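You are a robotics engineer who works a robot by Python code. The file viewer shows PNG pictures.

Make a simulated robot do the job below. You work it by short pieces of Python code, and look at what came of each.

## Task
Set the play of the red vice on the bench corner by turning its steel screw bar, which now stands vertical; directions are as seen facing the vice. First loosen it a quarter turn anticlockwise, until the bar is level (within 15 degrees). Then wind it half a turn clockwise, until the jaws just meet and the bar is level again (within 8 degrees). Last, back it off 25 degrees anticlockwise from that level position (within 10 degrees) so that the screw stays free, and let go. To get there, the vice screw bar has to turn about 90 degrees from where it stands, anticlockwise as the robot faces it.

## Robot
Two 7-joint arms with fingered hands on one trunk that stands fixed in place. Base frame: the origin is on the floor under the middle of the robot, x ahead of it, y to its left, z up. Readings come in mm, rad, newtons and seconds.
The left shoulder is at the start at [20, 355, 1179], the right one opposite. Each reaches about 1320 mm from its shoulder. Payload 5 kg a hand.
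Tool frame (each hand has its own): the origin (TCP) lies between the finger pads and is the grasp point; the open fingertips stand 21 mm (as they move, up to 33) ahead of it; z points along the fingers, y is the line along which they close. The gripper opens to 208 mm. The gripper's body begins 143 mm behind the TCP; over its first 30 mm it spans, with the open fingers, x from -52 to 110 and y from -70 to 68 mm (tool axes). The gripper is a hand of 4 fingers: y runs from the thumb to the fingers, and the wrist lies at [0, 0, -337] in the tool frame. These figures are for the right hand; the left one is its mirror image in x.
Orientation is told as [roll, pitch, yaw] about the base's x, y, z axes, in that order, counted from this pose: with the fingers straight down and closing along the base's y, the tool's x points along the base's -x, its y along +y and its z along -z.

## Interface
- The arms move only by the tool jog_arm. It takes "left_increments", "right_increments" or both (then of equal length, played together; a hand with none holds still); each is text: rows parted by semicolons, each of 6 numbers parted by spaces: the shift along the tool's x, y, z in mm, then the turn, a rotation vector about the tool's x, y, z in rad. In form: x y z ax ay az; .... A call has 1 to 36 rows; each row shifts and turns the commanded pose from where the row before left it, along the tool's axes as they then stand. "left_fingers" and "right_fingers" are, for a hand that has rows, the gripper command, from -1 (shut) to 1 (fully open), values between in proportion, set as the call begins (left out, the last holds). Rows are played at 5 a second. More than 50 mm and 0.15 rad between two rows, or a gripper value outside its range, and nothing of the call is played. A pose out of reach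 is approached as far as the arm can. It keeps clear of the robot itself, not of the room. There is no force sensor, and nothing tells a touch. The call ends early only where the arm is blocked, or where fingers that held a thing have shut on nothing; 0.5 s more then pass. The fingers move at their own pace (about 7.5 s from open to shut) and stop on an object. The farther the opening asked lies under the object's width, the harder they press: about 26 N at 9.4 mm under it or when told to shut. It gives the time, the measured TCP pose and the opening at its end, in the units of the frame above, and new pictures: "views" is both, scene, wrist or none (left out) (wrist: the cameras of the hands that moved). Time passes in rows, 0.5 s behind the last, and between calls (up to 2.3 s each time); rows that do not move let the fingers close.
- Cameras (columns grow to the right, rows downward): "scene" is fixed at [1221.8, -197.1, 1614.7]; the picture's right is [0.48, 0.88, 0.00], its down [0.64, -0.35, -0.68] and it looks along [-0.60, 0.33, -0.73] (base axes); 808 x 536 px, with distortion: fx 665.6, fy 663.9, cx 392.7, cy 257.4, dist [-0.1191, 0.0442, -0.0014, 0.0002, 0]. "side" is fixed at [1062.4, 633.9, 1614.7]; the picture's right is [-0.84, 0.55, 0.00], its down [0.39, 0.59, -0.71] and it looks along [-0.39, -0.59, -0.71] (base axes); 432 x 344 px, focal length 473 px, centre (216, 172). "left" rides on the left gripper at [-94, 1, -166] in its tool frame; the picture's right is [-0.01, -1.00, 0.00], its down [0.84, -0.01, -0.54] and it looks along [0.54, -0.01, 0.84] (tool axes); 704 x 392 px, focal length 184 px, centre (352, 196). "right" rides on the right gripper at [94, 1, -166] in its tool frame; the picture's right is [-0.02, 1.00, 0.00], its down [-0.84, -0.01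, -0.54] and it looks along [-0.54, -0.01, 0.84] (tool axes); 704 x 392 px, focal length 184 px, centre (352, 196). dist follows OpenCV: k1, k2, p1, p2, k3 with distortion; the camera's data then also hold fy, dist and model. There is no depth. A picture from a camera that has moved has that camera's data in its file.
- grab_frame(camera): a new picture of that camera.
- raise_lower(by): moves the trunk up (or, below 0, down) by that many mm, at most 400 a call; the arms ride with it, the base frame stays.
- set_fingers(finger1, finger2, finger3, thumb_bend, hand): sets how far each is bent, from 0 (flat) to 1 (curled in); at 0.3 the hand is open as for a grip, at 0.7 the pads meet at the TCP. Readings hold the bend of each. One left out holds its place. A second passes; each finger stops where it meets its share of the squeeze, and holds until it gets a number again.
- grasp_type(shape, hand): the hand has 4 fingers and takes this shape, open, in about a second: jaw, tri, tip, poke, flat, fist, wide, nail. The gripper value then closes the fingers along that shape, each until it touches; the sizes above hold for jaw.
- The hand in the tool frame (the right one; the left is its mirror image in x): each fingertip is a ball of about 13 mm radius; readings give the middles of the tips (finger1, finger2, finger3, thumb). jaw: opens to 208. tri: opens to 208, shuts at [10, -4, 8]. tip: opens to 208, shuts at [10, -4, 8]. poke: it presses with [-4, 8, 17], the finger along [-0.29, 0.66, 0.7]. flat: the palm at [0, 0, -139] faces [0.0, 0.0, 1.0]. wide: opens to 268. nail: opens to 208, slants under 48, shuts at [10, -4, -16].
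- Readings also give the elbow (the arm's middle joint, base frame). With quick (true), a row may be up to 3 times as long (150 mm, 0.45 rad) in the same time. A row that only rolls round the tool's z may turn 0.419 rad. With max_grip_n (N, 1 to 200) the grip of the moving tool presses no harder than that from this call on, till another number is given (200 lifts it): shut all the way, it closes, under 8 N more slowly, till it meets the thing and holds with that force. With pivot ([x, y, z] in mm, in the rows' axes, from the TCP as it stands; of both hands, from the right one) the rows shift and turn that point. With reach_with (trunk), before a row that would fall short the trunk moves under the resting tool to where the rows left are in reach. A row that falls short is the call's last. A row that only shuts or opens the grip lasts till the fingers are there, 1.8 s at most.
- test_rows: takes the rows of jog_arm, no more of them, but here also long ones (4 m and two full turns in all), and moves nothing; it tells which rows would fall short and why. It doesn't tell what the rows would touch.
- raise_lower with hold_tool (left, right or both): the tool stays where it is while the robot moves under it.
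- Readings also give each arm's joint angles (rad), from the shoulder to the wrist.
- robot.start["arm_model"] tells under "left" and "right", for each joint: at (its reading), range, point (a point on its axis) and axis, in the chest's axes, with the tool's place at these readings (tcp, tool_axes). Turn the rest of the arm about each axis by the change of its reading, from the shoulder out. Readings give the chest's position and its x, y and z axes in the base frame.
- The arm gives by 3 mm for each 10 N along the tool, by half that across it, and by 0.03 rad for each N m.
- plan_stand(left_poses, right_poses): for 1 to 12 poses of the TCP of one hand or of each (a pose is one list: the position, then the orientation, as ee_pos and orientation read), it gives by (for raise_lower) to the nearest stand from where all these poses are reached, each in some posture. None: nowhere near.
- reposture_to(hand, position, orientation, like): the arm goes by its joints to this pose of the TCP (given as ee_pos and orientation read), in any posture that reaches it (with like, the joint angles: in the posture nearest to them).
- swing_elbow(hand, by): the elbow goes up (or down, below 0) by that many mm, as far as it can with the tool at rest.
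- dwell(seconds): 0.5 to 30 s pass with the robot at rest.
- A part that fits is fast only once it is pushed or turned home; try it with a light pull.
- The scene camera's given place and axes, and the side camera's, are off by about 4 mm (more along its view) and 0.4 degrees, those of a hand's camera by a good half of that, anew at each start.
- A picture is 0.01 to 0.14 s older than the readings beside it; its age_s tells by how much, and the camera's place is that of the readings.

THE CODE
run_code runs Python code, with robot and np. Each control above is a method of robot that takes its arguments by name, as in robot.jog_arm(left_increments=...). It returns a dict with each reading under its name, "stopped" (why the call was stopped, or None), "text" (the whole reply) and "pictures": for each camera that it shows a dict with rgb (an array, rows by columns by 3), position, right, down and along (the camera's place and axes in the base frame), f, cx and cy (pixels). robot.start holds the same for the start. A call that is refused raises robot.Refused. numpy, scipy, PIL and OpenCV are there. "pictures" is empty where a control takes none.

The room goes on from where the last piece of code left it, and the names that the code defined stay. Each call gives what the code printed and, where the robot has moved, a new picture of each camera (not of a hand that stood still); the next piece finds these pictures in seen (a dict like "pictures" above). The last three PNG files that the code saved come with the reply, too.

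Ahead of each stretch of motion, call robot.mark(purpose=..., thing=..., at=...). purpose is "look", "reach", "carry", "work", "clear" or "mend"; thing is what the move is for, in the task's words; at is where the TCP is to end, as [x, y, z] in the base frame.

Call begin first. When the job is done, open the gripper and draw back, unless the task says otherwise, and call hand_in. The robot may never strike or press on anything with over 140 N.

Request:
begin()

```text
The code runs in /workdir/runs/start0.
time: 0.0
left_ee_pos: [577.6, 348.1, 1068.1]
left_orientation: [0.001, -0.003, 0.146]
left_width: 207.5
left_shape: jaw
left_bend: [0.3, 0.3, 0.3, 0.3]
left_fingertips: [[-29.0, 117.2, 7.9], [28.7, 117.5, 7.7], [28.8, -117.0, 7.0], [-29.3, -116.8, 7.7]]
left_joint angles: [1.578, 0.862, -1.093, 1.976, -1.363, 2.011, -0.264]
left_elbow: [376.5, 719.9, 1200.7]
right_ee_pos: [748.6, -216.0, 1107.8]
right_orientation: [-0.001, -0.001, 0.145]
right_width: 207.9
right_shape: jaw
right_bend: [0.3, 0.3, 0.3, 0.3]
right_fingertips: [[28.8, 115.7, 9.0], [-29.4, 116.1, 9.3], [-29.7, -116.1, 9.0], [29.0, -117.4, 7.2]]
right_joint angles: [1.691, 0.469, -1.208, 1.436, -1.515, 1.997, 2.424]
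right_elbow: [484.3, -554.0, 1248.6]
trunk travel left (down, up): [-557.0, 64.0]
chest position: [0.2, 0.3, 1179.3]
chest axes: [[1.0, 0.0, -0.0013], [0.0, 1.0, 0.0], [0.0013, 0.0, 1.0]]
at 0 s; pictures: scene, right, left, side
```

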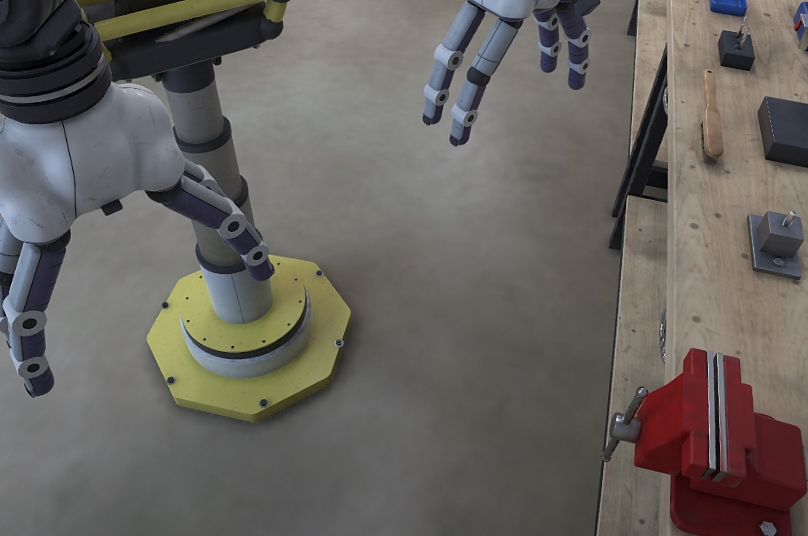

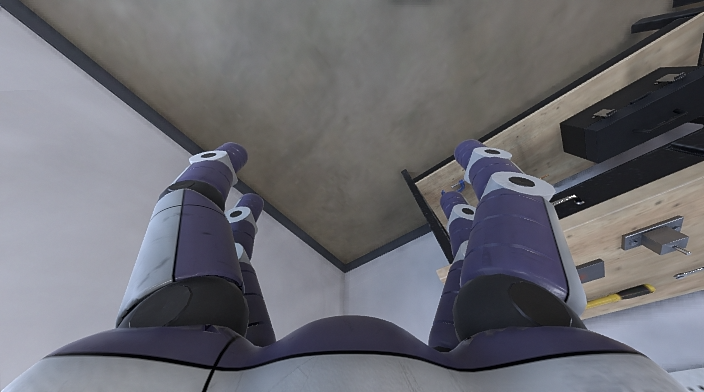

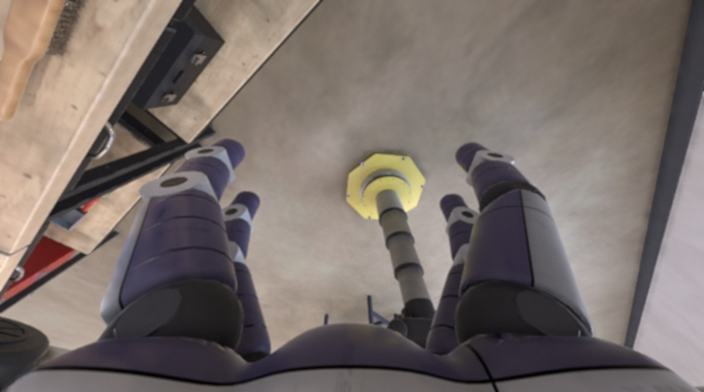

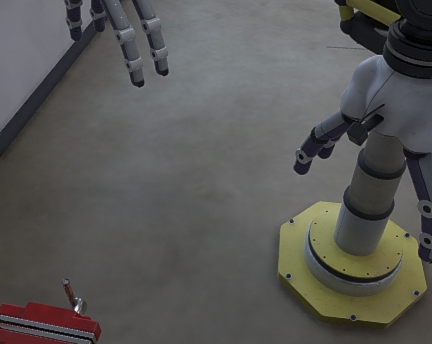

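```python
import cv2, json
from PIL import Image
S=robot.start
print(S.keys())
print(json.dumps(S['arm_model'],default=str))
for k,p in S['pictures'].items():
    print(k,{a:(b if a!='rgb' else b.shape) for a,b in p.items()})
def crop(p,box,s,name):
    im=Image.fromarray(p['rgb']).crop(box)
    im=im.resize((im.width*s,im.height*s),Image.BICUBIC); im.save(name)
P=S['pictures']
crop(P['scene'],(580,330,808,536),5,'a.png')
crop(P['side'],(0,254,130,344),8,'b.png')
```

```text
dict_keys(['stopped', 'text', 'time', 'left_ee_pos', 'left_orientation', 'left_width', 'left_shape', 'left_bend', 'left_fingertips', 'left_joint angles', 'left_elbow', 'right_ee_pos', 'right_orientation', 'right_width', 'right_shape', 'right_bend', 'right_fingertips', 'right_joint angles', 'right_elbow', 'trunk travel left (down, up)', 'chest position', 'chest axes', 'pictures', 'arm_model'])
{"left": {"at": [1.5783, 0.86254, -1.09223, 1.97571, -1.36258, 2.00992, -0.26407], "range": [[-1.15192, 2.96706], [-0.40143, 2.56563], [-2.56563, 2.56563], [0.03491, 2.51327], [-2.86234, 2.86234], [-2.00713, 2.00713], [-3.00197, 3.00197]], "point": [[20.1, 268.6, 0.0], [20.1, 355.3, 0.0], [119.5, 471.4, 0.7], [376.4, 720.9, 19.8], [462.7, 613.5, 90.9], [577.9, 348.0, 227.1], [578.0, 348.0, 172.1]], "axis": [[0.0, -1.0, 0.0], [-0.0075, 0.0, 1.0], [-0.6504, -0.7596, -0.0049], [0.3564, -0.2995, -0.885], [-0.3602, 0.8299, -0.4259], [0.9171, 0.3985, 0.0009], [-0.0011, 0.0004, 1.0]], "slides": [false, false, false, false, false, false, false], "tcp": [578.3, 347.9, -110.0], "tool_axes": [[-0.9894, -0.1453, -0.0011], [-0.1453, 0.9894, -0.0006], [0.0011, -0.0004, -1.0]]}, "right": {"at": [1.69105, 0.46967, -1.20742, 1.43588, -1.51442, 1.99718, 2.42479], "range": [[-1.15192, 2.96706], [-0.40143, 2.56563], [-2.56563, 2.56563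], [0.03491, 2.51327], [-2.86234, 2.86234], [-2.00713, 2.00713], [-3.00197, 3.00197]], "point": [[20.1, -268.6, 0.0], [20.1, -355.3, 0.0], [155.4, -424.5, 16.3], [485.2, -555.0, 69.5], [590.2, -460.7, 133.8], [747.9, -216.0, 266.3], [747.9, -216.0, 211.3]], "axis": [[0.0, -1.0, 0.0], [0.1199, 0.0, -0.9928], [0.8853, -0.4526, 0.1069], [-0.2718, -0.3169, 0.9087], [0.4931, 0.765, 0.4143], [-0.8404, 0.5419, -0.0004], [0.0008, 0.0004, -1.0]], "slides": [false, false, false, false, false, false, false], "tcp": [748.2, -215.8, -70.9], "tool_axes": [[-0.9896, -0.1436, -0.0009], [-0.1436, 0.9896, 0.0003], [0.0008, 0.0004, -1.0]]}}
scene {'position': array([1221.8, -197.1, 1614.7]), 'right': array([0.4792, 0.8777, 0.    ]), 'down': array([ 0.6447, -0.352 , -0.6785]), 'along': array([-0.5956,  0.3252, -0.7346]), 'f': 665.6, 'cx': 392.7, 'cy': 257.4, 'fy': 663.9, 'dist': array([-0.1191,  0.0442, -0.0014,  0.0002,  0.    ]), 'model': 'radial', 'age_s': 0.134, 'rgb': (536, 808, 3)}
right {'position': array([ 654.8, -226.9, 1272.1]), 'right': array([-1.289e-01,  9.916e-01, -3.000e-04]), 'down': array([0.8352, 0.1087, 0.539 ]), 'along': array([ 0.5345,  0.0693, -0.8424]), 'f': 183.9, 'cx': 352.0, 'cy': 196.0, 'age_s': 0.104, 'rgb': (392, 704, 3)}
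left {'position': array([ 670.7,  363.1, 1232.8]), 'right': array([ 1.599e-01, -9.872e-01, -6.000e-04]), 'down': array([-0.8319, -0.135 ,  0.5383]), 'along': array([-0.5314, -0.0856, -0.8427]), 'f': 183.9, 'cx': 352.0, 'cy': 196.0, 'age_s': 0.124, 'rgb': (392, 704, 3)}
side {'position': array([1062.4,  633.9, 1614.7]), 'right': array([-0.8371,  0.547 ,  0.    ]), 'down': array([ 0.3859,  0.5905, -0.7088]), 'along': array([-0.3877, -0.5933, -0.7055]), 'f': 472.6, 'cx': 216.0, 'cy': 172.0, 'age_s': 0.132, 'rgb': (344, 432, 3)}
at 0 s; pictures: a.png, b.png
```

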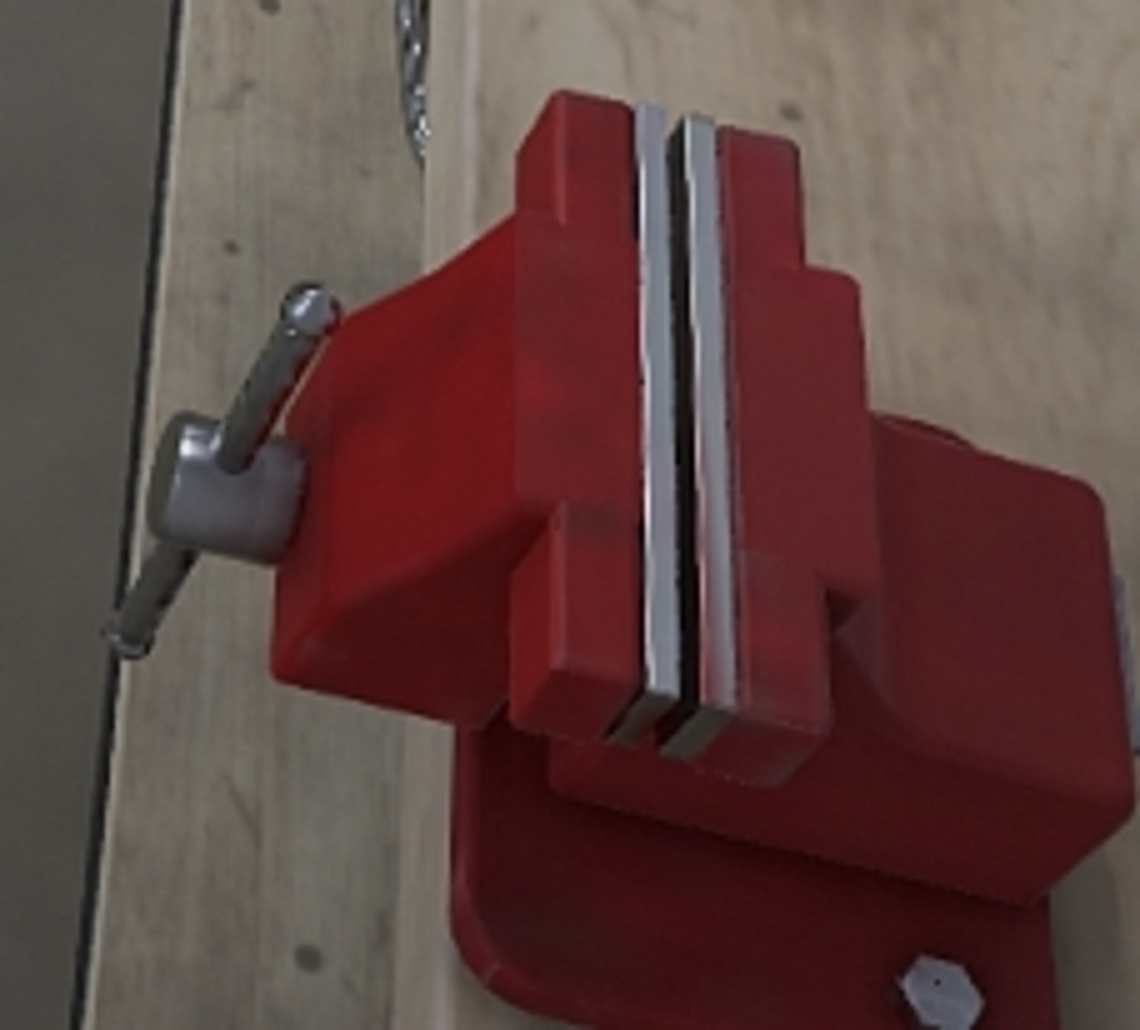

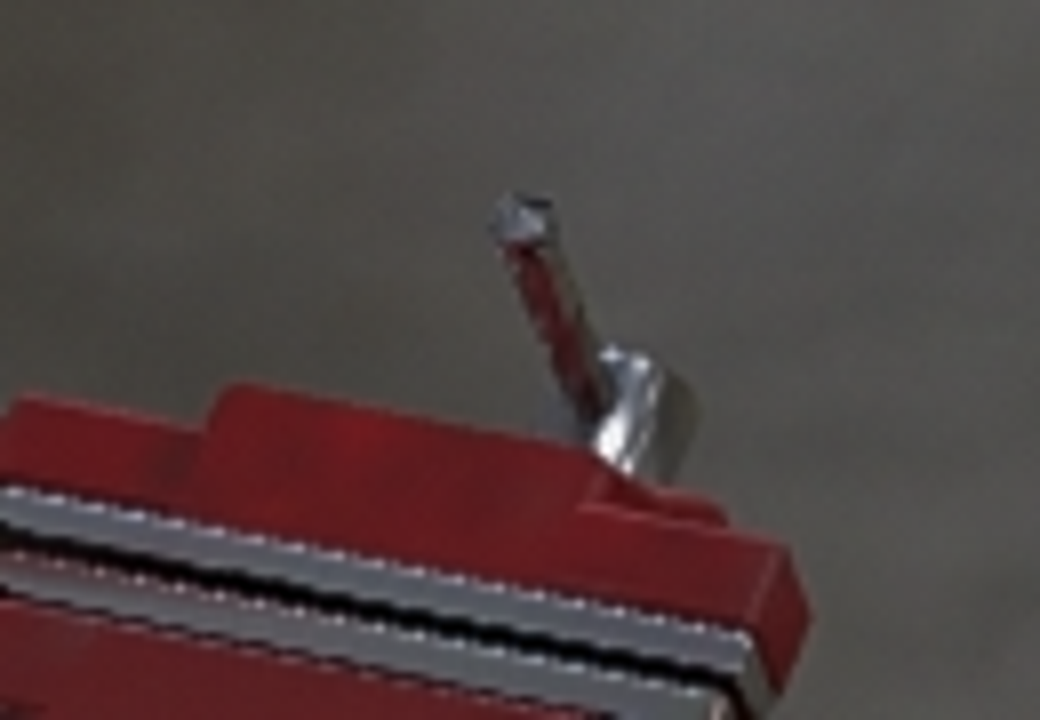

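```python
from scipy.spatial.transform import Rotation as Rot
np.set_printoptions(precision=3,suppress=True,linewidth=150)
def ray(p,u,v):
    fy=p.get('fy',p['f'])
    if 'dist' in p:
        K=np.array([[p['f'],0,p['cx']],[0,fy,p['cy']],[0,0,1]])
        x,y=cv2.undistortPointsIter(np.array([[[u,v]]],float),K,np.array(p['dist']),None,None,(3,100,1e-9))[0,0]
    else:
        x,y=(u-p['cx'])/p['f'],(v-p['cy'])/fy
    d=x*p['right']+y*p['down']+p['along']
    return np.array(p['position']),d/np.linalg.norm(d)
def proj(p,X):
    X=np.atleast_2d(X)-p['position']
    x=X@p['right']/(X@p['along']); y=X@p['down']/(X@p['along'])
    if 'dist' in p:
        k1,k2,p1,p2,k3=p['dist']; r=x*x+y*y; s=1+k1*r+k2*r*r+k3*r**3
        x,y=x*s+2*p1*x*y+p2*(r+2*x*x), y*s+p1*(r+2*y*y)+2*p2*x*y
    return np.c_[x*p['f']+p['cx'],y*p.get('fy',p['f'])+p['cy']]
def tri(rays):
    A=sum(np.eye(3)-np.outer(d,d) for o,d in rays); b=sum((np.eye(3)-np.outer(d,d))@o for o,d in rays)
    X=np.linalg.solve(A,b)
    return X,[round(float(np.linalg.norm(np.cross(X-o,d))),1) for o,d in rays]
def atz(r,z):
    o,d=r; return o+d*(z-o[2])/d[2]
sc=lambda x,y: ray(P['scene'],580+x/5-.5,330+y/5-.5)
sd=lambda x,y: ray(P['side'],x/8-.5,254+y/8-.5)
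top,e=tri([sc(311,311),sd(524,220)]); print('top',top,e)
c,e=tri([sc(640,105),sd(752,634)]); print('plate corner',c,e)
c2,e=tri([sc(560,92),sd(785,545)]); print('jaw corner',c2,e)
c3,e=tri([sc(560,670),sd(15,398)]); print('jaw corner other',c3,e)
z=c[2]
for a,b in [((663,105),(677,697)),((686,118),(699,706)),((638,105),(646,692))]:
    A=atz(sc(*a),z);B=atz(sc(*b),z);print(A,B,np.linalg.norm(A-B),np.degrees(np.arctan2(*(A-B)[[1,0]])))
A=atz(sd(752,634),z);B=atz(sd(0,487),z);print(A,B,np.degrees(np.arctan2(*(A-B)[[1,0]])))
# bar
for nm,r in [('bottom',sc(130,632)),('entry',sc(232,465)),('hub',sc(215,490)),('side entry',sd(600,420))]:
    print(nm,tri([r,(top,np.array([0,0,1.]))]))
# bench edge
for z in (800,):
    A=atz(ray(P['scene'],667,0),z);B=atz(ray(P['scene'],665,370),z);print(A,B,np.degrees(np.arctan2(*(A-B)[[1,0]])))
```

```text
top [1037.037  201.469 1021.866] [4.2, 4.2]
plate corner [1034.506  299.987 1024.719] [3.4, 3.4]
jaw corner [1023.141  287.474 1023.773] [3.9, 3.9]
jaw corner other [1123.465  188.487 1022.991] [4.4, 4.4]
[1033.668  304.324 1024.719] [1135.369  202.552 1024.719] 143.87708001746154 134.98025733792315
[1038.758  306.265 1024.719] [1138.942  204.934 1024.719] 142.49433630971282 134.67405871985096
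[1030.836  299.361 1024.719] [1131.479  198.006 1024.719] 142.83460289369742 134.7981102561446
[1037.806  300.929 1024.719] [1134.322  206.362 1024.719] 135.5842837838567
bottom (array([1034.629,  200.317,  874.523]), [2.7, 2.7])
entry (array([1035.58 ,  200.78 ,  959.446]), [1.6, 1.6])
hub (array([1035.294,  200.642,  947.287]), [1.9, 1.9])
side entry (array([1039.574,  201.35 ,  949.552]), [2.5, 2.5])
[  77.477 1284.029  800.   ] [951.49  406.302 800.   ] 134.87853215240364
at 0 s; pictures: none, as the robot has not moved
```

```python
a=np.array([np.cos(np.radians(45)),np.sin(np.radians(45)),0]); l=np.array([-a[1],a[0],0]); up=np.array([0,0,1.])
H=np.array([1036.5,201.2,948.])
V=np.c_[a,l,up]
def onplane(r,p0,n):
    o,d=r; return o+d*((p0-o)@n)/(d@n)
# scene-only consistent frame
o,d=sc(311,311); tops=o+d*((top-o)@d); Hs=tops-up*73.5; print('Hs',Hs)
for nm,px,ll in [('top',(311,311),0),('bottom',(130,632),0),('entry',(232,465),0),('front low corner',(275,675),-35),('front top corner',(335,605),-35),('slope top',(520,500),-35),('slope top far',(517,213),35),('front top far',(340,320),35),('hub top front',(180,460),0),('hub top back',(305,490),0)]:
    print(nm,(onplane(sc(*px),Hs+l*ll,l)-Hs)@V)
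AM=S['arm_model']['right']
def fk(q,rd=S):
    R=np.eye(3);t=np.zeros(3);pts=[]
    for i in range(7):
        p=np.array(AM['point'][i]);ax=np.array(AM['axis'][i]);ax=ax/np.linalg.norm(ax)
        pts.append(R@p+t)
        Ri=Rot.from_rotvec(ax*(q[i]-AM['at'][i])).as_matrix()
        t=t+R@(p-Ri@p);R=R@Ri
    C=np.array(rd['chest axes']).T;c=np.array(rd['chest position'])
    return C@(R@np.array(AM['tcp'])+t)+c, C@R@np.array(AM['tool_axes']).T,[C@p+c for p in pts]
R0=np.diag([-1.,1,-1])
def pose(rd,h='right'):
    return np.array(rd[h+'_ee_pos']),Rot.from_euler('xyz',rd[h+'_orientation']).as_matrix()@R0
def rpy(R): return Rot.from_matrix(R@R0.T).as_euler('xyz')
print(pose(S)); print(fk(S['right_joint angles'])[:2])
def rows_from(poses,p,R):
    out=[]
    for p2,R2 in poses:
        out.append(np.r_[R.T@(p2-p),Rot.from_matrix(R.T@R2).as_rotvec()]);p,R=p2,R2
    return np.array(out)
def txt(rows): return '; '.join(' '.join(f'{x:.5f}' for x in r) for r in rows)
def interp(p,R,p2,R2,n):
    w=Rot.from_matrix(R.T@R2).as_rotvec()
    return [(p+(p2-p)*s,R@Rot.from_rotvec(w*s).as_matrix()) for s in np.arange(1,n+1)/n]
p0,Rs=pose(S)
for sgn in (1,-1):
    Rg=np.c_[sgn*up,np.cross(a,sgn*up),a]
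    print('x up' if sgn>0 else 'x down',np.degrees(Rot.from_matrix(Rs.T@Rg).magnitude()),Rot.from_matrix(Rs.T@Rg).as_rotvec())
    ps=interp(p0,Rs,H-a*90,Rg,22)+[(H-a*10,Rg)]
    for ang in (-45,-90,-45,0,45,90,65):
        ps.append((H-a*10,Rg@Rot.from_rotvec([0,0,np.radians(ang)]).as_matrix()))
    r=robot.test_rows(right_increments=txt(rows_from(ps,p0,Rs)))
    print(r)
```

```text
Hs [1033.01   200.654  949.103]
top [ 0.   0.  73.5]
bottom [ -1.435  -0.    -75.466]
entry [0.814 0.    8.466]
front low corner [ 19.455 -35.    -16.658]
front top corner [ 22.4   -35.     18.879]
slope top [ 43.122 -35.     75.29 ]
slope top far [41.81  35.    75.716]
front top far [19.289 35.    22.596]
hub top front [-10.086  -0.      5.595]
hub top back [18.034  0.     5.18 ]
(array([ 748.6, -216. , 1107.8]), array([[-0.99 , -0.144,  0.001],
       [-0.144,  0.99 , -0.001],
       [-0.001, -0.001, -1.   ]]))
(array([ 748.352, -215.124, 1107.116]), array([[-0.989, -0.145, -0.   ],
       [-0.145,  0.989, -0.   ],
       [ 0.   , -0.   , -1.   ]]))
x up 154.33295294192487 [-1.854  0.616  1.855]
{'stopped': None, 'text': 'every row is in reach\nright fingertips at the last pose, as now bent (base frame): [[1089.0, 147.0, 854.0], [1052.0, 185.0, 830.0], [983.0, 254.0, 1040.0], [1019.0, 216.0, 1066.0]]', 'every row is in reach': '', 'right fingertips at the last pose, as now bent (base frame)': [[1089.0, 147.0, 854.0], [1052.0, 185.0, 830.0], [983.0, 254.0, 1040.0], [1019.0, 216.0, 1066.0]], 'pictures': {}}
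x down 95.65103689140254 [-0.502 -1.511 -0.5  ]
{'stopped': None, 'text': 'every row is in reach\nright fingertips at the last pose, as now bent (base frame): [[983.0, 254.0, 1041.0], [1020.0, 216.0, 1065.0], [1089.0, 148.0, 855.0], [1051.0, 184.0, 829.0]]', 'every row is in reach': '', 'right fingertips at the last pose, as now bent (base frame)': [[983.0, 254.0, 1041.0], [1020.0, 216.0, 1065.0], [1089.0, 148.0, 855.0], [1051.0, 184.0, 829.0]], 'pictures': {}}
at 0 s; pictures: scene, side
```

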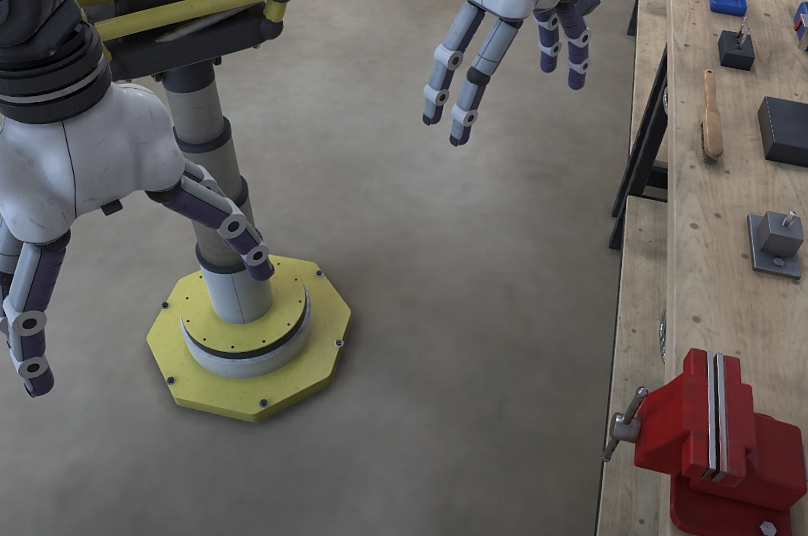

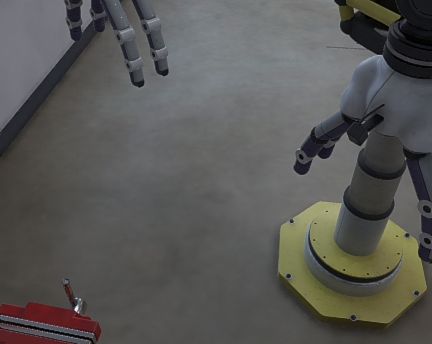

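```python
rng=np.array(AM['range'])
def ik(q,p,R,it=30):
    q=q.copy()
    for _ in range(it):
        t,Rq,_p=fk(q)
        e=np.r_[(p-t)/300,Rot.from_matrix(R@Rq.T).as_rotvec()]
        if np.linalg.norm(e)<1e-4:break
        J=np.zeros((6,7))
        for i in range(7):
            q2=q.copy();q2[i]+=1e-4;t2,R2,_p=fk(q2)
            J[:,i]=np.r_[(t2-t)/300,(Rot.from_matrix(R2)*Rot.from_matrix(Rq).inv()).as_rotvec()]/1e-4
        q=np.clip(q+J.T@np.linalg.solve(J@J.T+1e-3*np.eye(6),e),rng[:,0],rng[:,1])
    return q,np.linalg.norm(e)
for sgn in (1,-1):
    Rg=np.c_[sgn*up,np.cross(a,sgn*up),a]
    q=np.array(S['right_joint angles'])
    ps=interp(p0,Rs,H-a*90,Rg,22)+interp(H-a*90,Rg,H-a*8,Rg,3)
    for i,(p,R) in enumerate(ps):
        q,e=ik(q,p,R)
        if i%3==0: print(sgn,i,q,round(e,4),fk(q)[2][3],fk(q)[2][5])
```

```text
1 0 [ 1.666  0.458 -1.185  1.38  -1.484  1.962  2.483] 0.0 [ 489.18  -549.331 1237.72 ] [ 770.676 -226.947 1436.444]
1 3 [ 1.579  0.438 -1.111  1.259 -1.397  1.826  2.666] 0.0 [ 495.75  -540.952 1199.231] [ 822.963 -263.14  1395.229]
1 6 [ 1.47   0.441 -1.035  1.218 -1.329  1.64   2.858] 0.0 [ 494.227 -543.557 1149.816] [ 850.676 -294.544 1333.116]
1 9 [ 1.391  0.484 -1.074  1.25  -1.206  1.342  3.002] 0.0367 [ 482.097 -563.23  1112.847] [ 854.213 -310.545 1255.475]
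1 12 [ 1.583  0.569 -1.609  1.326 -0.663  0.782  3.002] 0.0021 [ 469.598 -598.204 1182.872] [ 837.138 -302.56  1169.771]
1 15 [ 1.517  0.555 -1.674  1.405 -0.419  0.401  3.002] 0.0001 [ 471.938 -592.095 1150.314] [ 805.849 -265.236 1084.516]
1 18 [ 1.326  0.488 -1.538  1.449 -0.312  0.058  3.   ] 0.0001 [ 473.985 -561.103 1066.486] [ 768.576 -197.123 1008.19 ]
1 21 [ 1.069  0.324 -1.281  1.419 -0.35  -0.233  3.002] 0.0001 [ 458.504 -483.68   950.26 ] [ 734.378 -100.86   948.058]
1 24 [ 1.099  0.148 -1.241  1.145 -0.386 -0.129  2.999] 0.0001 [ 479.088 -395.594  958.152] [792.373 -42.872 948.051]
-1 0 [ 1.676  0.478 -1.2    1.478 -1.553  1.933  2.417] 0.0 [ 484.755 -558.642 1241.245] [ 736.728 -210.91  1436.835]
-1 3 [ 1.617  0.502 -1.185  1.599 -1.682  1.734  2.403] 0.0 [ 482.449 -569.999 1214.244] [ 705.068 -198.639 1401.848]
-1 6 [ 1.543  0.522 -1.184  1.704 -1.839  1.525  2.395] 0.0 [ 479.313 -579.355 1179.89 ] [ 679.993 -188.391 1351.758]
-1 9 [ 1.453  0.532 -1.197  1.776 -2.029  1.304  2.392] 0.0 [ 475.264 -583.861 1138.535] [ 664.374 -178.209 1288.026]
-1 12 [ 1.348  0.525 -1.216  1.799 -2.253  1.068  2.394] 0.0 [ 470.204 -580.07  1090.063] [ 660.595 -166.129 1212.816]
-1 15 [ 1.228  0.489 -1.224  1.757 -2.505  0.817  2.402] 0.0 [ 463.436 -563.532 1033.763] [ 670.429 -150.288 1128.885]
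-1 18 [ 1.091  0.413 -1.192  1.635 -2.774  0.54   2.407] 0.0 [ 452.684 -527.778  968.986] [ 694.945 -129.016 1039.441]
-1 21 [ 0.902  0.252 -1.015  1.418 -2.862  0.225  2.145] 0.0001 [ 425.503 -451.703  883.491] [ 734.473 -100.926  947.972]
-1 24 [ 1.01   0.109 -1.07   1.145 -2.832  0.124  2.143] 0.0 [ 461.371 -378.209  922.474] [792.448 -42.944 947.975]
at 0 s; pictures: none, as the robot has not moved
```

```python
def ease(n):
    s=np.arange(1,n+1)/n; return s*s*(3-2*s)
def einterp(p,R,p2,R2,n):
    w=Rot.from_matrix(R.T@R2).as_rotvec()
    return [(p+(p2-p)*s,R@Rot.from_rotvec(w*s).as_matrix()) for s in ease(n)]
Rg=np.c_[-up,np.cross(a,-up),a]
pre=H-a*70
rows=rows_from(einterp(p0,Rs,pre,Rg,22),p0,Rs)
print(np.linalg.norm(rows[:,:3],axis=1).max(),np.linalg.norm(rows[:,3:],axis=1).max())
t=robot.test_rows(right_increments=txt(rows)); print(t['text'])
if 'every row is in reach' in t['text']:
    robot.mark(purpose='reach',thing='vice screw bar',at=[float(x) for x in pre])
    r=robot.jog_arm(right_increments=txt(rows),right_fingers=-0.55,views='both')
    print(r['text']); cmd=(pre.copy(),Rg.copy())
```

```text
31.71589469306101 0.1135109017028468
every row is in reach
right fingertips at the last pose, as now bent (base frame): [[911.0, 241.0, 918.0], [911.0, 241.0, 976.0], [1075.0, 76.0, 976.0], [1075.0, 75.0, 918.0]]
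time: 4.9
left_ee_pos: [577.7, 348.1, 1068.1]
left_orientation: [0.001, -0.003, 0.146]
left_width: 207.6
left_shape: jaw
left_bend: [0.3, 0.3, 0.3, 0.3]
left_fingertips: [[-29.0, 117.2, 7.9], [28.7, 117.5, 7.7], [28.8, -117.0, 7.0], [-29.3, -116.8, 7.7]]
left_joint angles: [1.578, 0.862, -1.093, 1.976, -1.363, 2.011, -0.264]
left_elbow: [376.5, 719.9, 1200.7]
right_ee_pos: [986.2, 152.8, 947.6]
right_orientation: [0.343, -1.565, 0.441]
right_width: 47.1
right_shape: jaw
right_bend: [0.61, 0.61, 0.61, 0.61]
right_fingertips: [[28.6, 35.5, 8.0], [-29.5, 35.4, 8.1], [-29.4, -35.0, 8.2], [29.5, -35.7, 7.9]]
right_joint angles: [0.909, 0.208, -0.997, 1.36, -2.775, 0.218, 2.037]
right_elbow: [429.8, -429.6, 885.3]
right joints allow a turn about the tool's z of: [2.269, -5.061]
trunk travel left (down, up): [-557.0, 64.0]
chest position: [0.3, 0.4, 1179.6]
chest axes: [[1.0, 0.0, -0.0014], [0.0, 1.0, -0.0001], [0.0014, 0.0001, 1.0]]
at 5 s; pictures: scene, right, side
```

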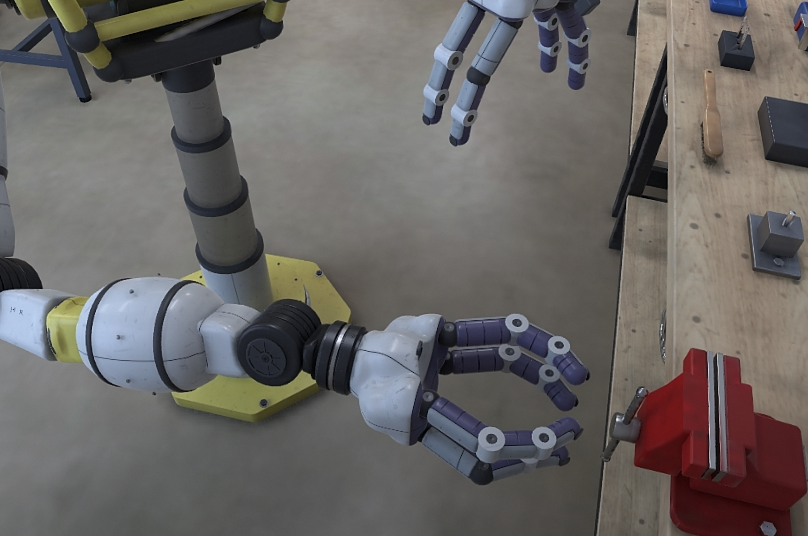

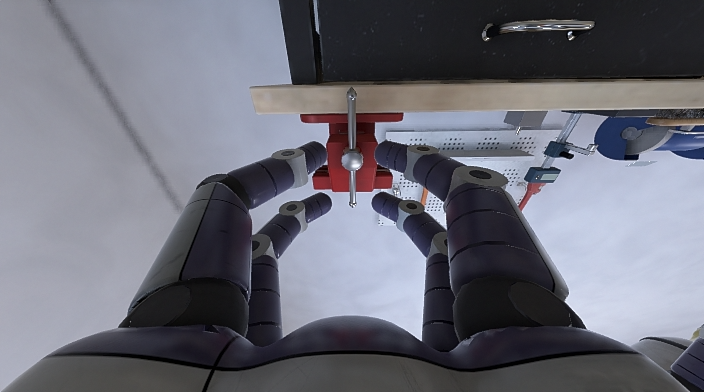

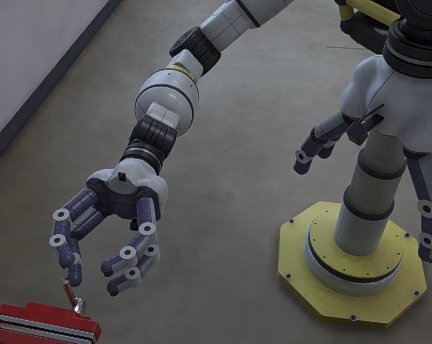

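```python
P1=dict(seen); r1=r
def tipsw(rd):
    p,R=pose(rd); return p+np.array(rd['right_fingertips'])@R.T
def show(p,box,s,name,circles=(),gamma=0.8):
    im=Image.fromarray((255*(p['rgb']/255.)**gamma).astype(np.uint8)).crop(box)
    im=np.array(im.resize((im.width*s,im.height*s),Image.BICUBIC))
    for X,rad in circles:
        u,v=proj(p,X)[0]; d=(X-p['position'])@p['along']
        cv2.circle(im,(int(round((u+.5-box[0])*s)),int(round((v+.5-box[1])*s))),int(round(rad*p['f']/d*s)),(0,255,0),1)
    Image.fromarray(im).save(name)
cs=[(t,13) for t in tipsw(r)]+[(H+up*73.5,6.5),(H-up*73.5,6.5),(H,1)]
show(P1['right'],(292,76,412,226),8,'a.png',cs)
show(P1['scene'],(530,345,680,485),8,'b.png',cs)
show(P1['side'],(40,235,150,330),10,'c.png',cs)
print({k:v for k,v in P1['right'].items() if k!='rgb'})
```

```text
{'position': array([867.3,  35.8, 854.4]), 'right': array([-0.706,  0.708,  0.017]), 'down': array([-0.368, -0.388,  0.845]), 'along': array([0.605, 0.59 , 0.534]), 'f': 183.9, 'cx': 352.0, 'cy': 196.0, 'age_s': 0.131}
at 5 s; pictures: a.png, b.png, c.png
```

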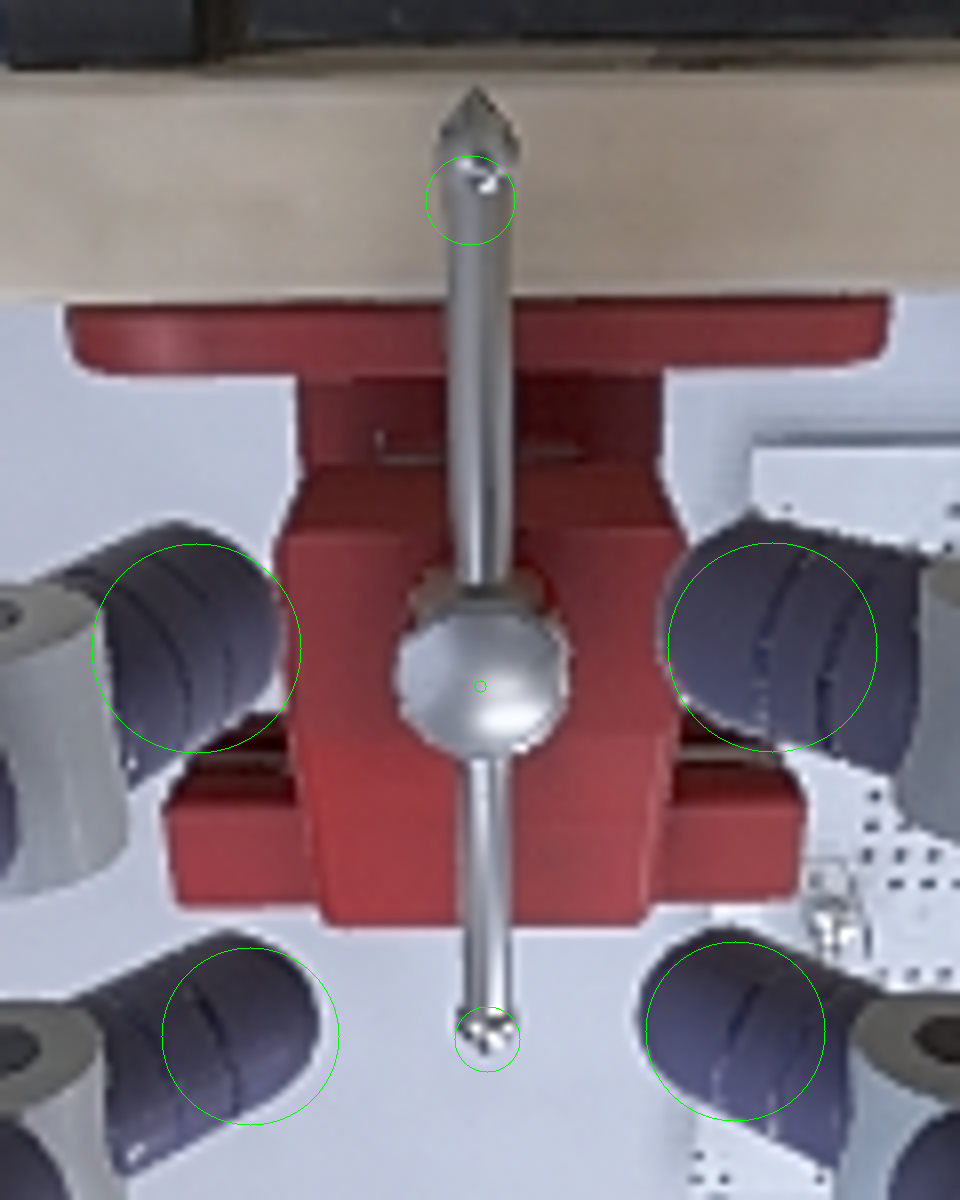

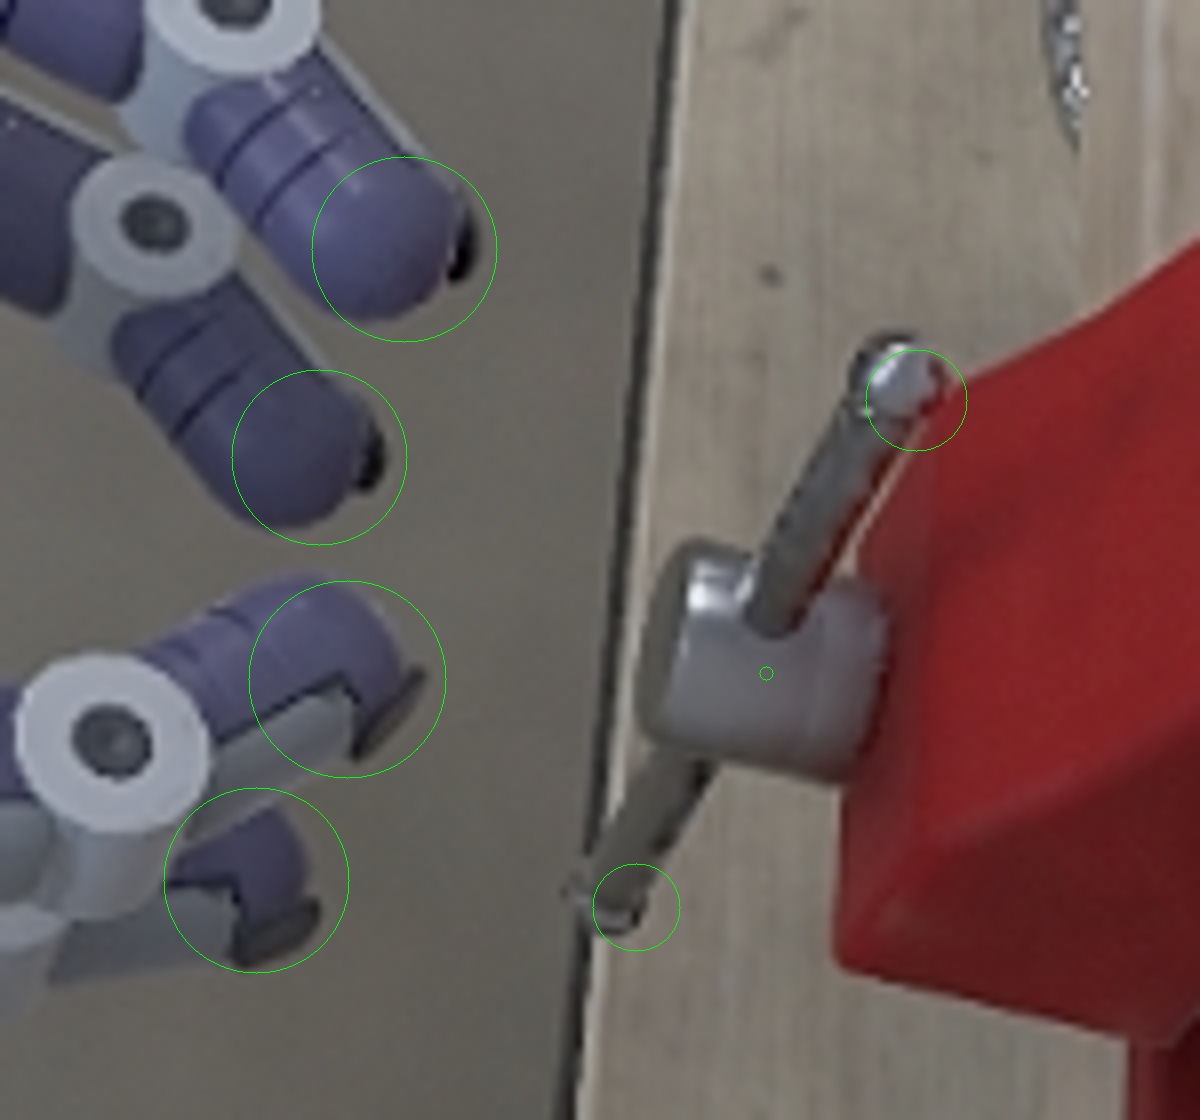

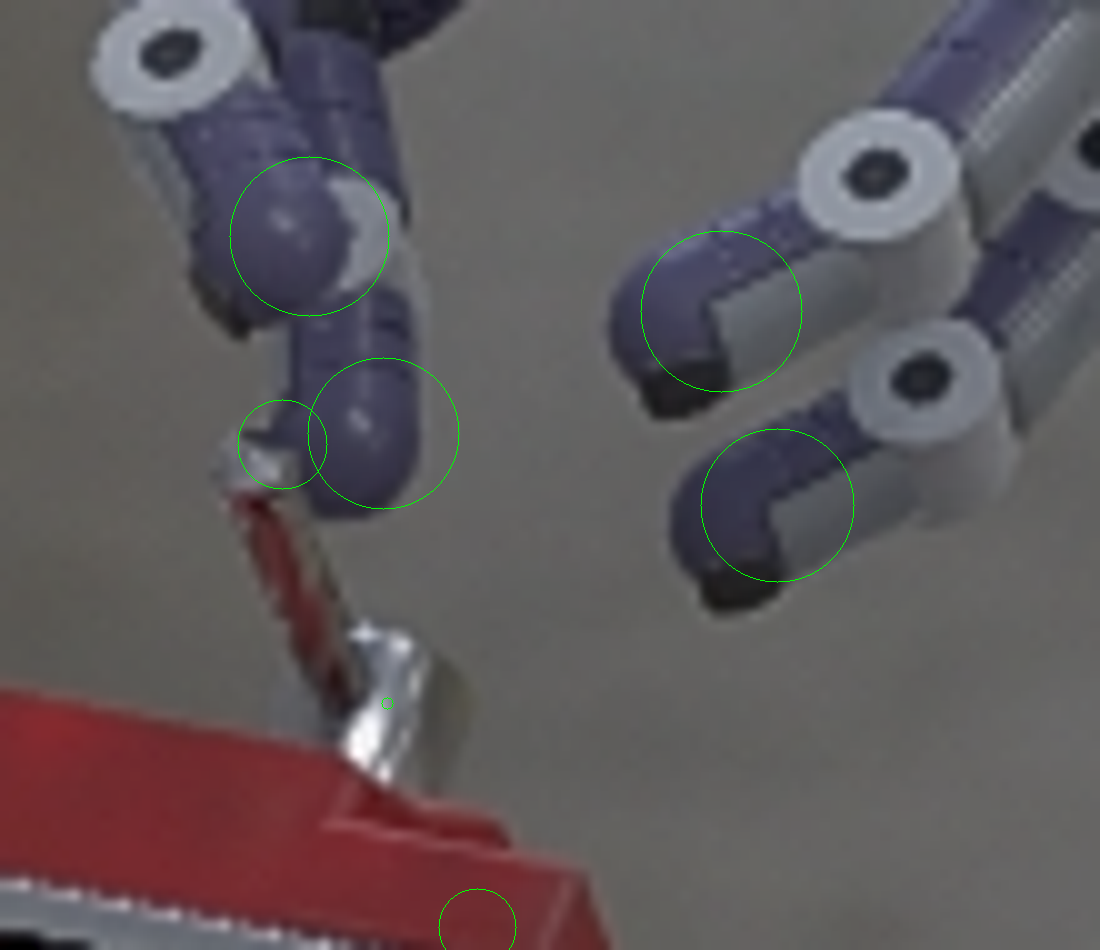

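```python
wr=lambda x,y: ray(P1['right'],292+(x+12)/8-.5,76+(y+13)/8-.5)
sc1=lambda x,y: ray(P1['scene'],530+(x+33)/8-.5,345+(y+15)/8-.5)
sd1=lambda x,y: ray(P1['side'],40+(x+37)/10-.5,235+(y-8)/10-.5)
T,e=tri([wr(488,1030),sc1(897,377),sd1(258,466)]);print('top',T,(T-H)@V,e)
B,e=tri([wr(478,148),sc1(607,893)]);print('bot',B,(B-H)@V,e)
F,e=tri([wr(483,680),sc1(678,640)]);print('face',F,(F-H)@V,e)
print('mid',((T+B)/2-H)@V,np.linalg.norm(T-B))
M=(T+B)/2
for nm,px,aa in [('face L',(396,680),-10),('face R',(570,680),-10),('face top',(483,760),-10),('face bot',(483,600),-10),('front bl',(278,535),19),('front br',(685,530),19),('front tl',(295,742),19),('front tr',(672,738),19),('hub back bot',(480,563),19)]:
    print(nm,(onplane(wr(*px),M+a*aa,a)-H)@V)
X,e=tri([wr(278,535),sc1(836,965)]);print('front corner',(X-H)@V,e)
# uncorrected wrist
w0=lambda x,y: ray(P1['right'],292+(x)/8-.5,76+(y)/8-.5)
for px in [(488,1030),(478,148)]: print((onplane(w0(*px),M,a)-H)@V)
print((onplane(w0(483,680),M-10*a,a)-H)@V)
p,R=pose(r1);print((p-H)@V, Rot.from_matrix(Rg.T@R).as_rotvec())
# bench edge direction in wrist cam
for A_,B_ in [((256,113.5),(700,106.5)),((250,86),(700,78))]:
    n=np.cross(ray(P1['right'],*A_)[1],ray(P1['right'],*B_)[1]);print(n/np.linalg.norm(n)@V)
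```

```text
top [1035.829  203.951 1022.058] [ 1.471  2.419 74.058] [1.2, 0.9, 0.9]
bot [1035.544  204.301  869.684] [  1.516   2.869 -78.316] [0.1, 0.1]
face [1029.507  197.542  946.188] [-7.531  2.358 -1.812] [0.3, 0.3]
mid [ 1.494  2.644 -2.129] 152.37451468508087
face L [ -8.506 -11.669  -2.264]
face R [-8.506 16.913 -1.791]
face top [-8.506  2.436 12.343]
face bot [ -8.506   2.799 -15.539]
front bl [ 20.494 -32.99  -17.934]
front br [ 20.494  38.329 -17.623]
front tl [ 20.494 -33.214  21.492]
front tr [20.494 38.25  21.846]
hub back bot [ 20.494   2.37  -12.364]
front corner [ 21.339 -33.348 -17.82 ] [0.3, 0.3]
[ 1.494  0.325 72.339]
[  1.494   1.277 -79.92 ]
[-8.506  0.691 -4.312]
[-69.791   1.344  -0.4  ] [0.001 0.005 0.002]
[-0.135 -0.002  0.991]
[-0.018 -0.002  1.   ]
at 5 s; pictures: none, as the robot has not moved
```

```python
M=H+V@np.array([1.5,2.2,-2.3])
G=M-8*a-l*0.7
rows=rows_from(einterp(*cmd,G,Rg,7),*cmd)
robot.mark(purpose='reach',thing='vice screw bar',at=[float(x) for x in G])
r=robot.jog_arm(right_increments=txt(rows)); cmd=(G.copy(),Rg.copy())
def rep(r):
    p,R=pose(r)
    print('t',r['time'],'stopped',r['stopped'],'pos',(p-M)@V,'rot',np.degrees(Rot.from_matrix(Rg.T@R).as_rotvec()),'w',r['right_width'])
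    print('  tips',r['right_fingertips'],'q',r['right_joint angles'],r.get("right joints allow a turn about the tool's z of"))
rep(r)
p,R=pose(r)
if r['stopped'] is None and np.linalg.norm(p-G)<3:
    r=robot.jog_arm(right_increments='0 0 0 0 0 0',right_fingers=-1,views='both'); rep(r); print(r['text'])
```

```text
t 6.9 stopped None pos [-7.723  0.063  0.4  ] rot [0.195 0.17  0.136] w 47.1
  tips [[28.6, 35.5, 8.0], [-29.5, 35.4, 8.1], [-29.4, -35.0, 8.2], [29.5, -35.7, 7.9]] q [0.955, 0.07, -0.96, 1.14, -2.499, 0.157, 1.703] [2.094, -5.061]
t 9.6 stopped None pos [-5.531  0.275  0.   ] rot [0.023 0.271 0.047] w 6.9
  tips [[29.2, 13.1, 8.2], [-28.6, 13.3, 8.1], [-28.6, -15.1, 8.2], [28.4, -14.5, 7.4]] q [0.956, 0.066, -0.96, 1.134, -2.501, 0.161, 1.703] [2.094, -5.061]
time: 9.6
left_ee_pos: [577.7, 348.3, 1068.0]
left_orientation: [0.001, -0.003, 0.146]
left_width: 207.6
left_shape: jaw
left_bend: [0.3, 0.3, 0.3, 0.3]
left_fingertips: [[-29.0, 117.2, 7.9], [28.7, 117.5, 7.7], [28.8, -117.0, 7.0], [-29.3, -116.8, 7.7]]
left_joint angles: [1.578, 0.862, -1.093, 1.976, -1.363, 2.009, -0.264]
left_elbow: [376.5, 719.9, 1200.7]
right_ee_pos: [1031.9, 200.1, 945.7]
right_orientation: [0.171, -1.566, 0.614]
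right_width: 6.9
right_shape: jaw
right_bend: [0.7, 0.7, 0.69, 0.68]
right_fingertips: [[29.2, 13.1, 8.2], [-28.6, 13.3, 8.1], [-28.6, -15.1, 8.2], [28.4, -14.5, 7.4]]
right_joint angles: [0.956, 0.066, -0.96, 1.134, -2.501, 0.161, 1.703]
right_elbow: [451.0, -360.0, 902.4]
right joints allow a turn about the tool's z of: [2.094, -5.061]
trunk travel left (down, up): [-557.0, 64.0]
chest position: [0.4, 0.5, 1179.7]
chest axes: [[1.0, 0.0002, -0.0015], [-0.0002, 1.0, -0.0002], [0.0015, 0.0002, 1.0]]
at 10 s; pictures: scene, right, side
```

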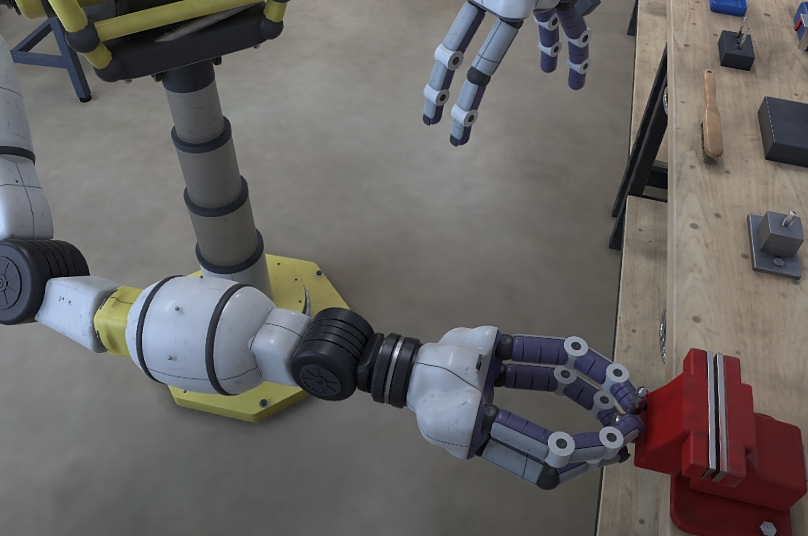

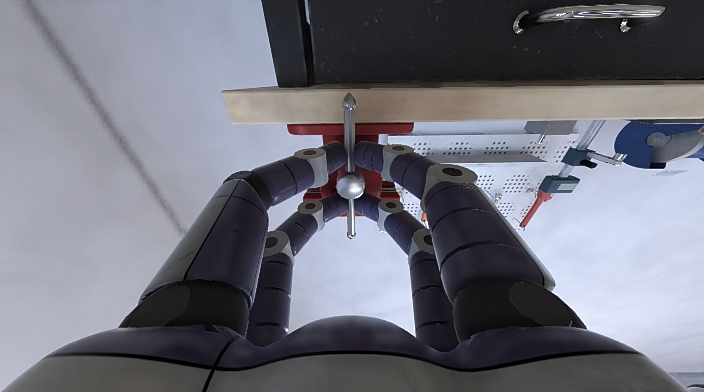

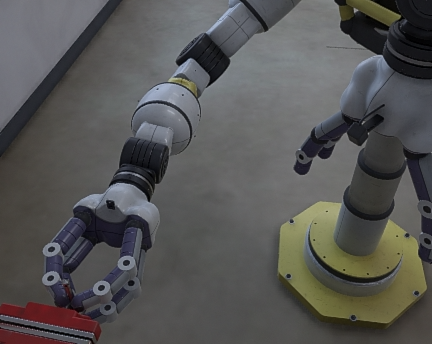

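```python
P2=dict(seen); r2=r
cs=[(t,13) for t in tipsw(r)]+[(M+up*76,6.5),(M-up*76,6.5),(M-10*a,14)]
show(P2['right'],(280,84,420,250),7,'a.png',cs)
show(P2['scene'],(580,340,760,490),7,'b.png')
show(P2['side'],(30,245,150,344),9,'c.png')
def Rz(deg): return Rg@Rot.from_rotvec([0,0,np.radians(deg)]).as_matrix()
ps=[(G,Rz(x)) for x in (-30,-60,-90,-60,-30,0,30,60,80,90,100,65)]
print(robot.test_rows(right_increments=txt(rows_from(ps,*cmd)))['text'])
```

```text
every row is in reach
right fingertips at the last pose, as now bent (base frame): [[1014.0, 226.0, 945.0], [1051.0, 189.0, 969.0], [1059.0, 181.0, 944.0], [1022.0, 218.0, 919.0]]
at 10 s; pictures: scene, side, a.png, b.png, c.png
```

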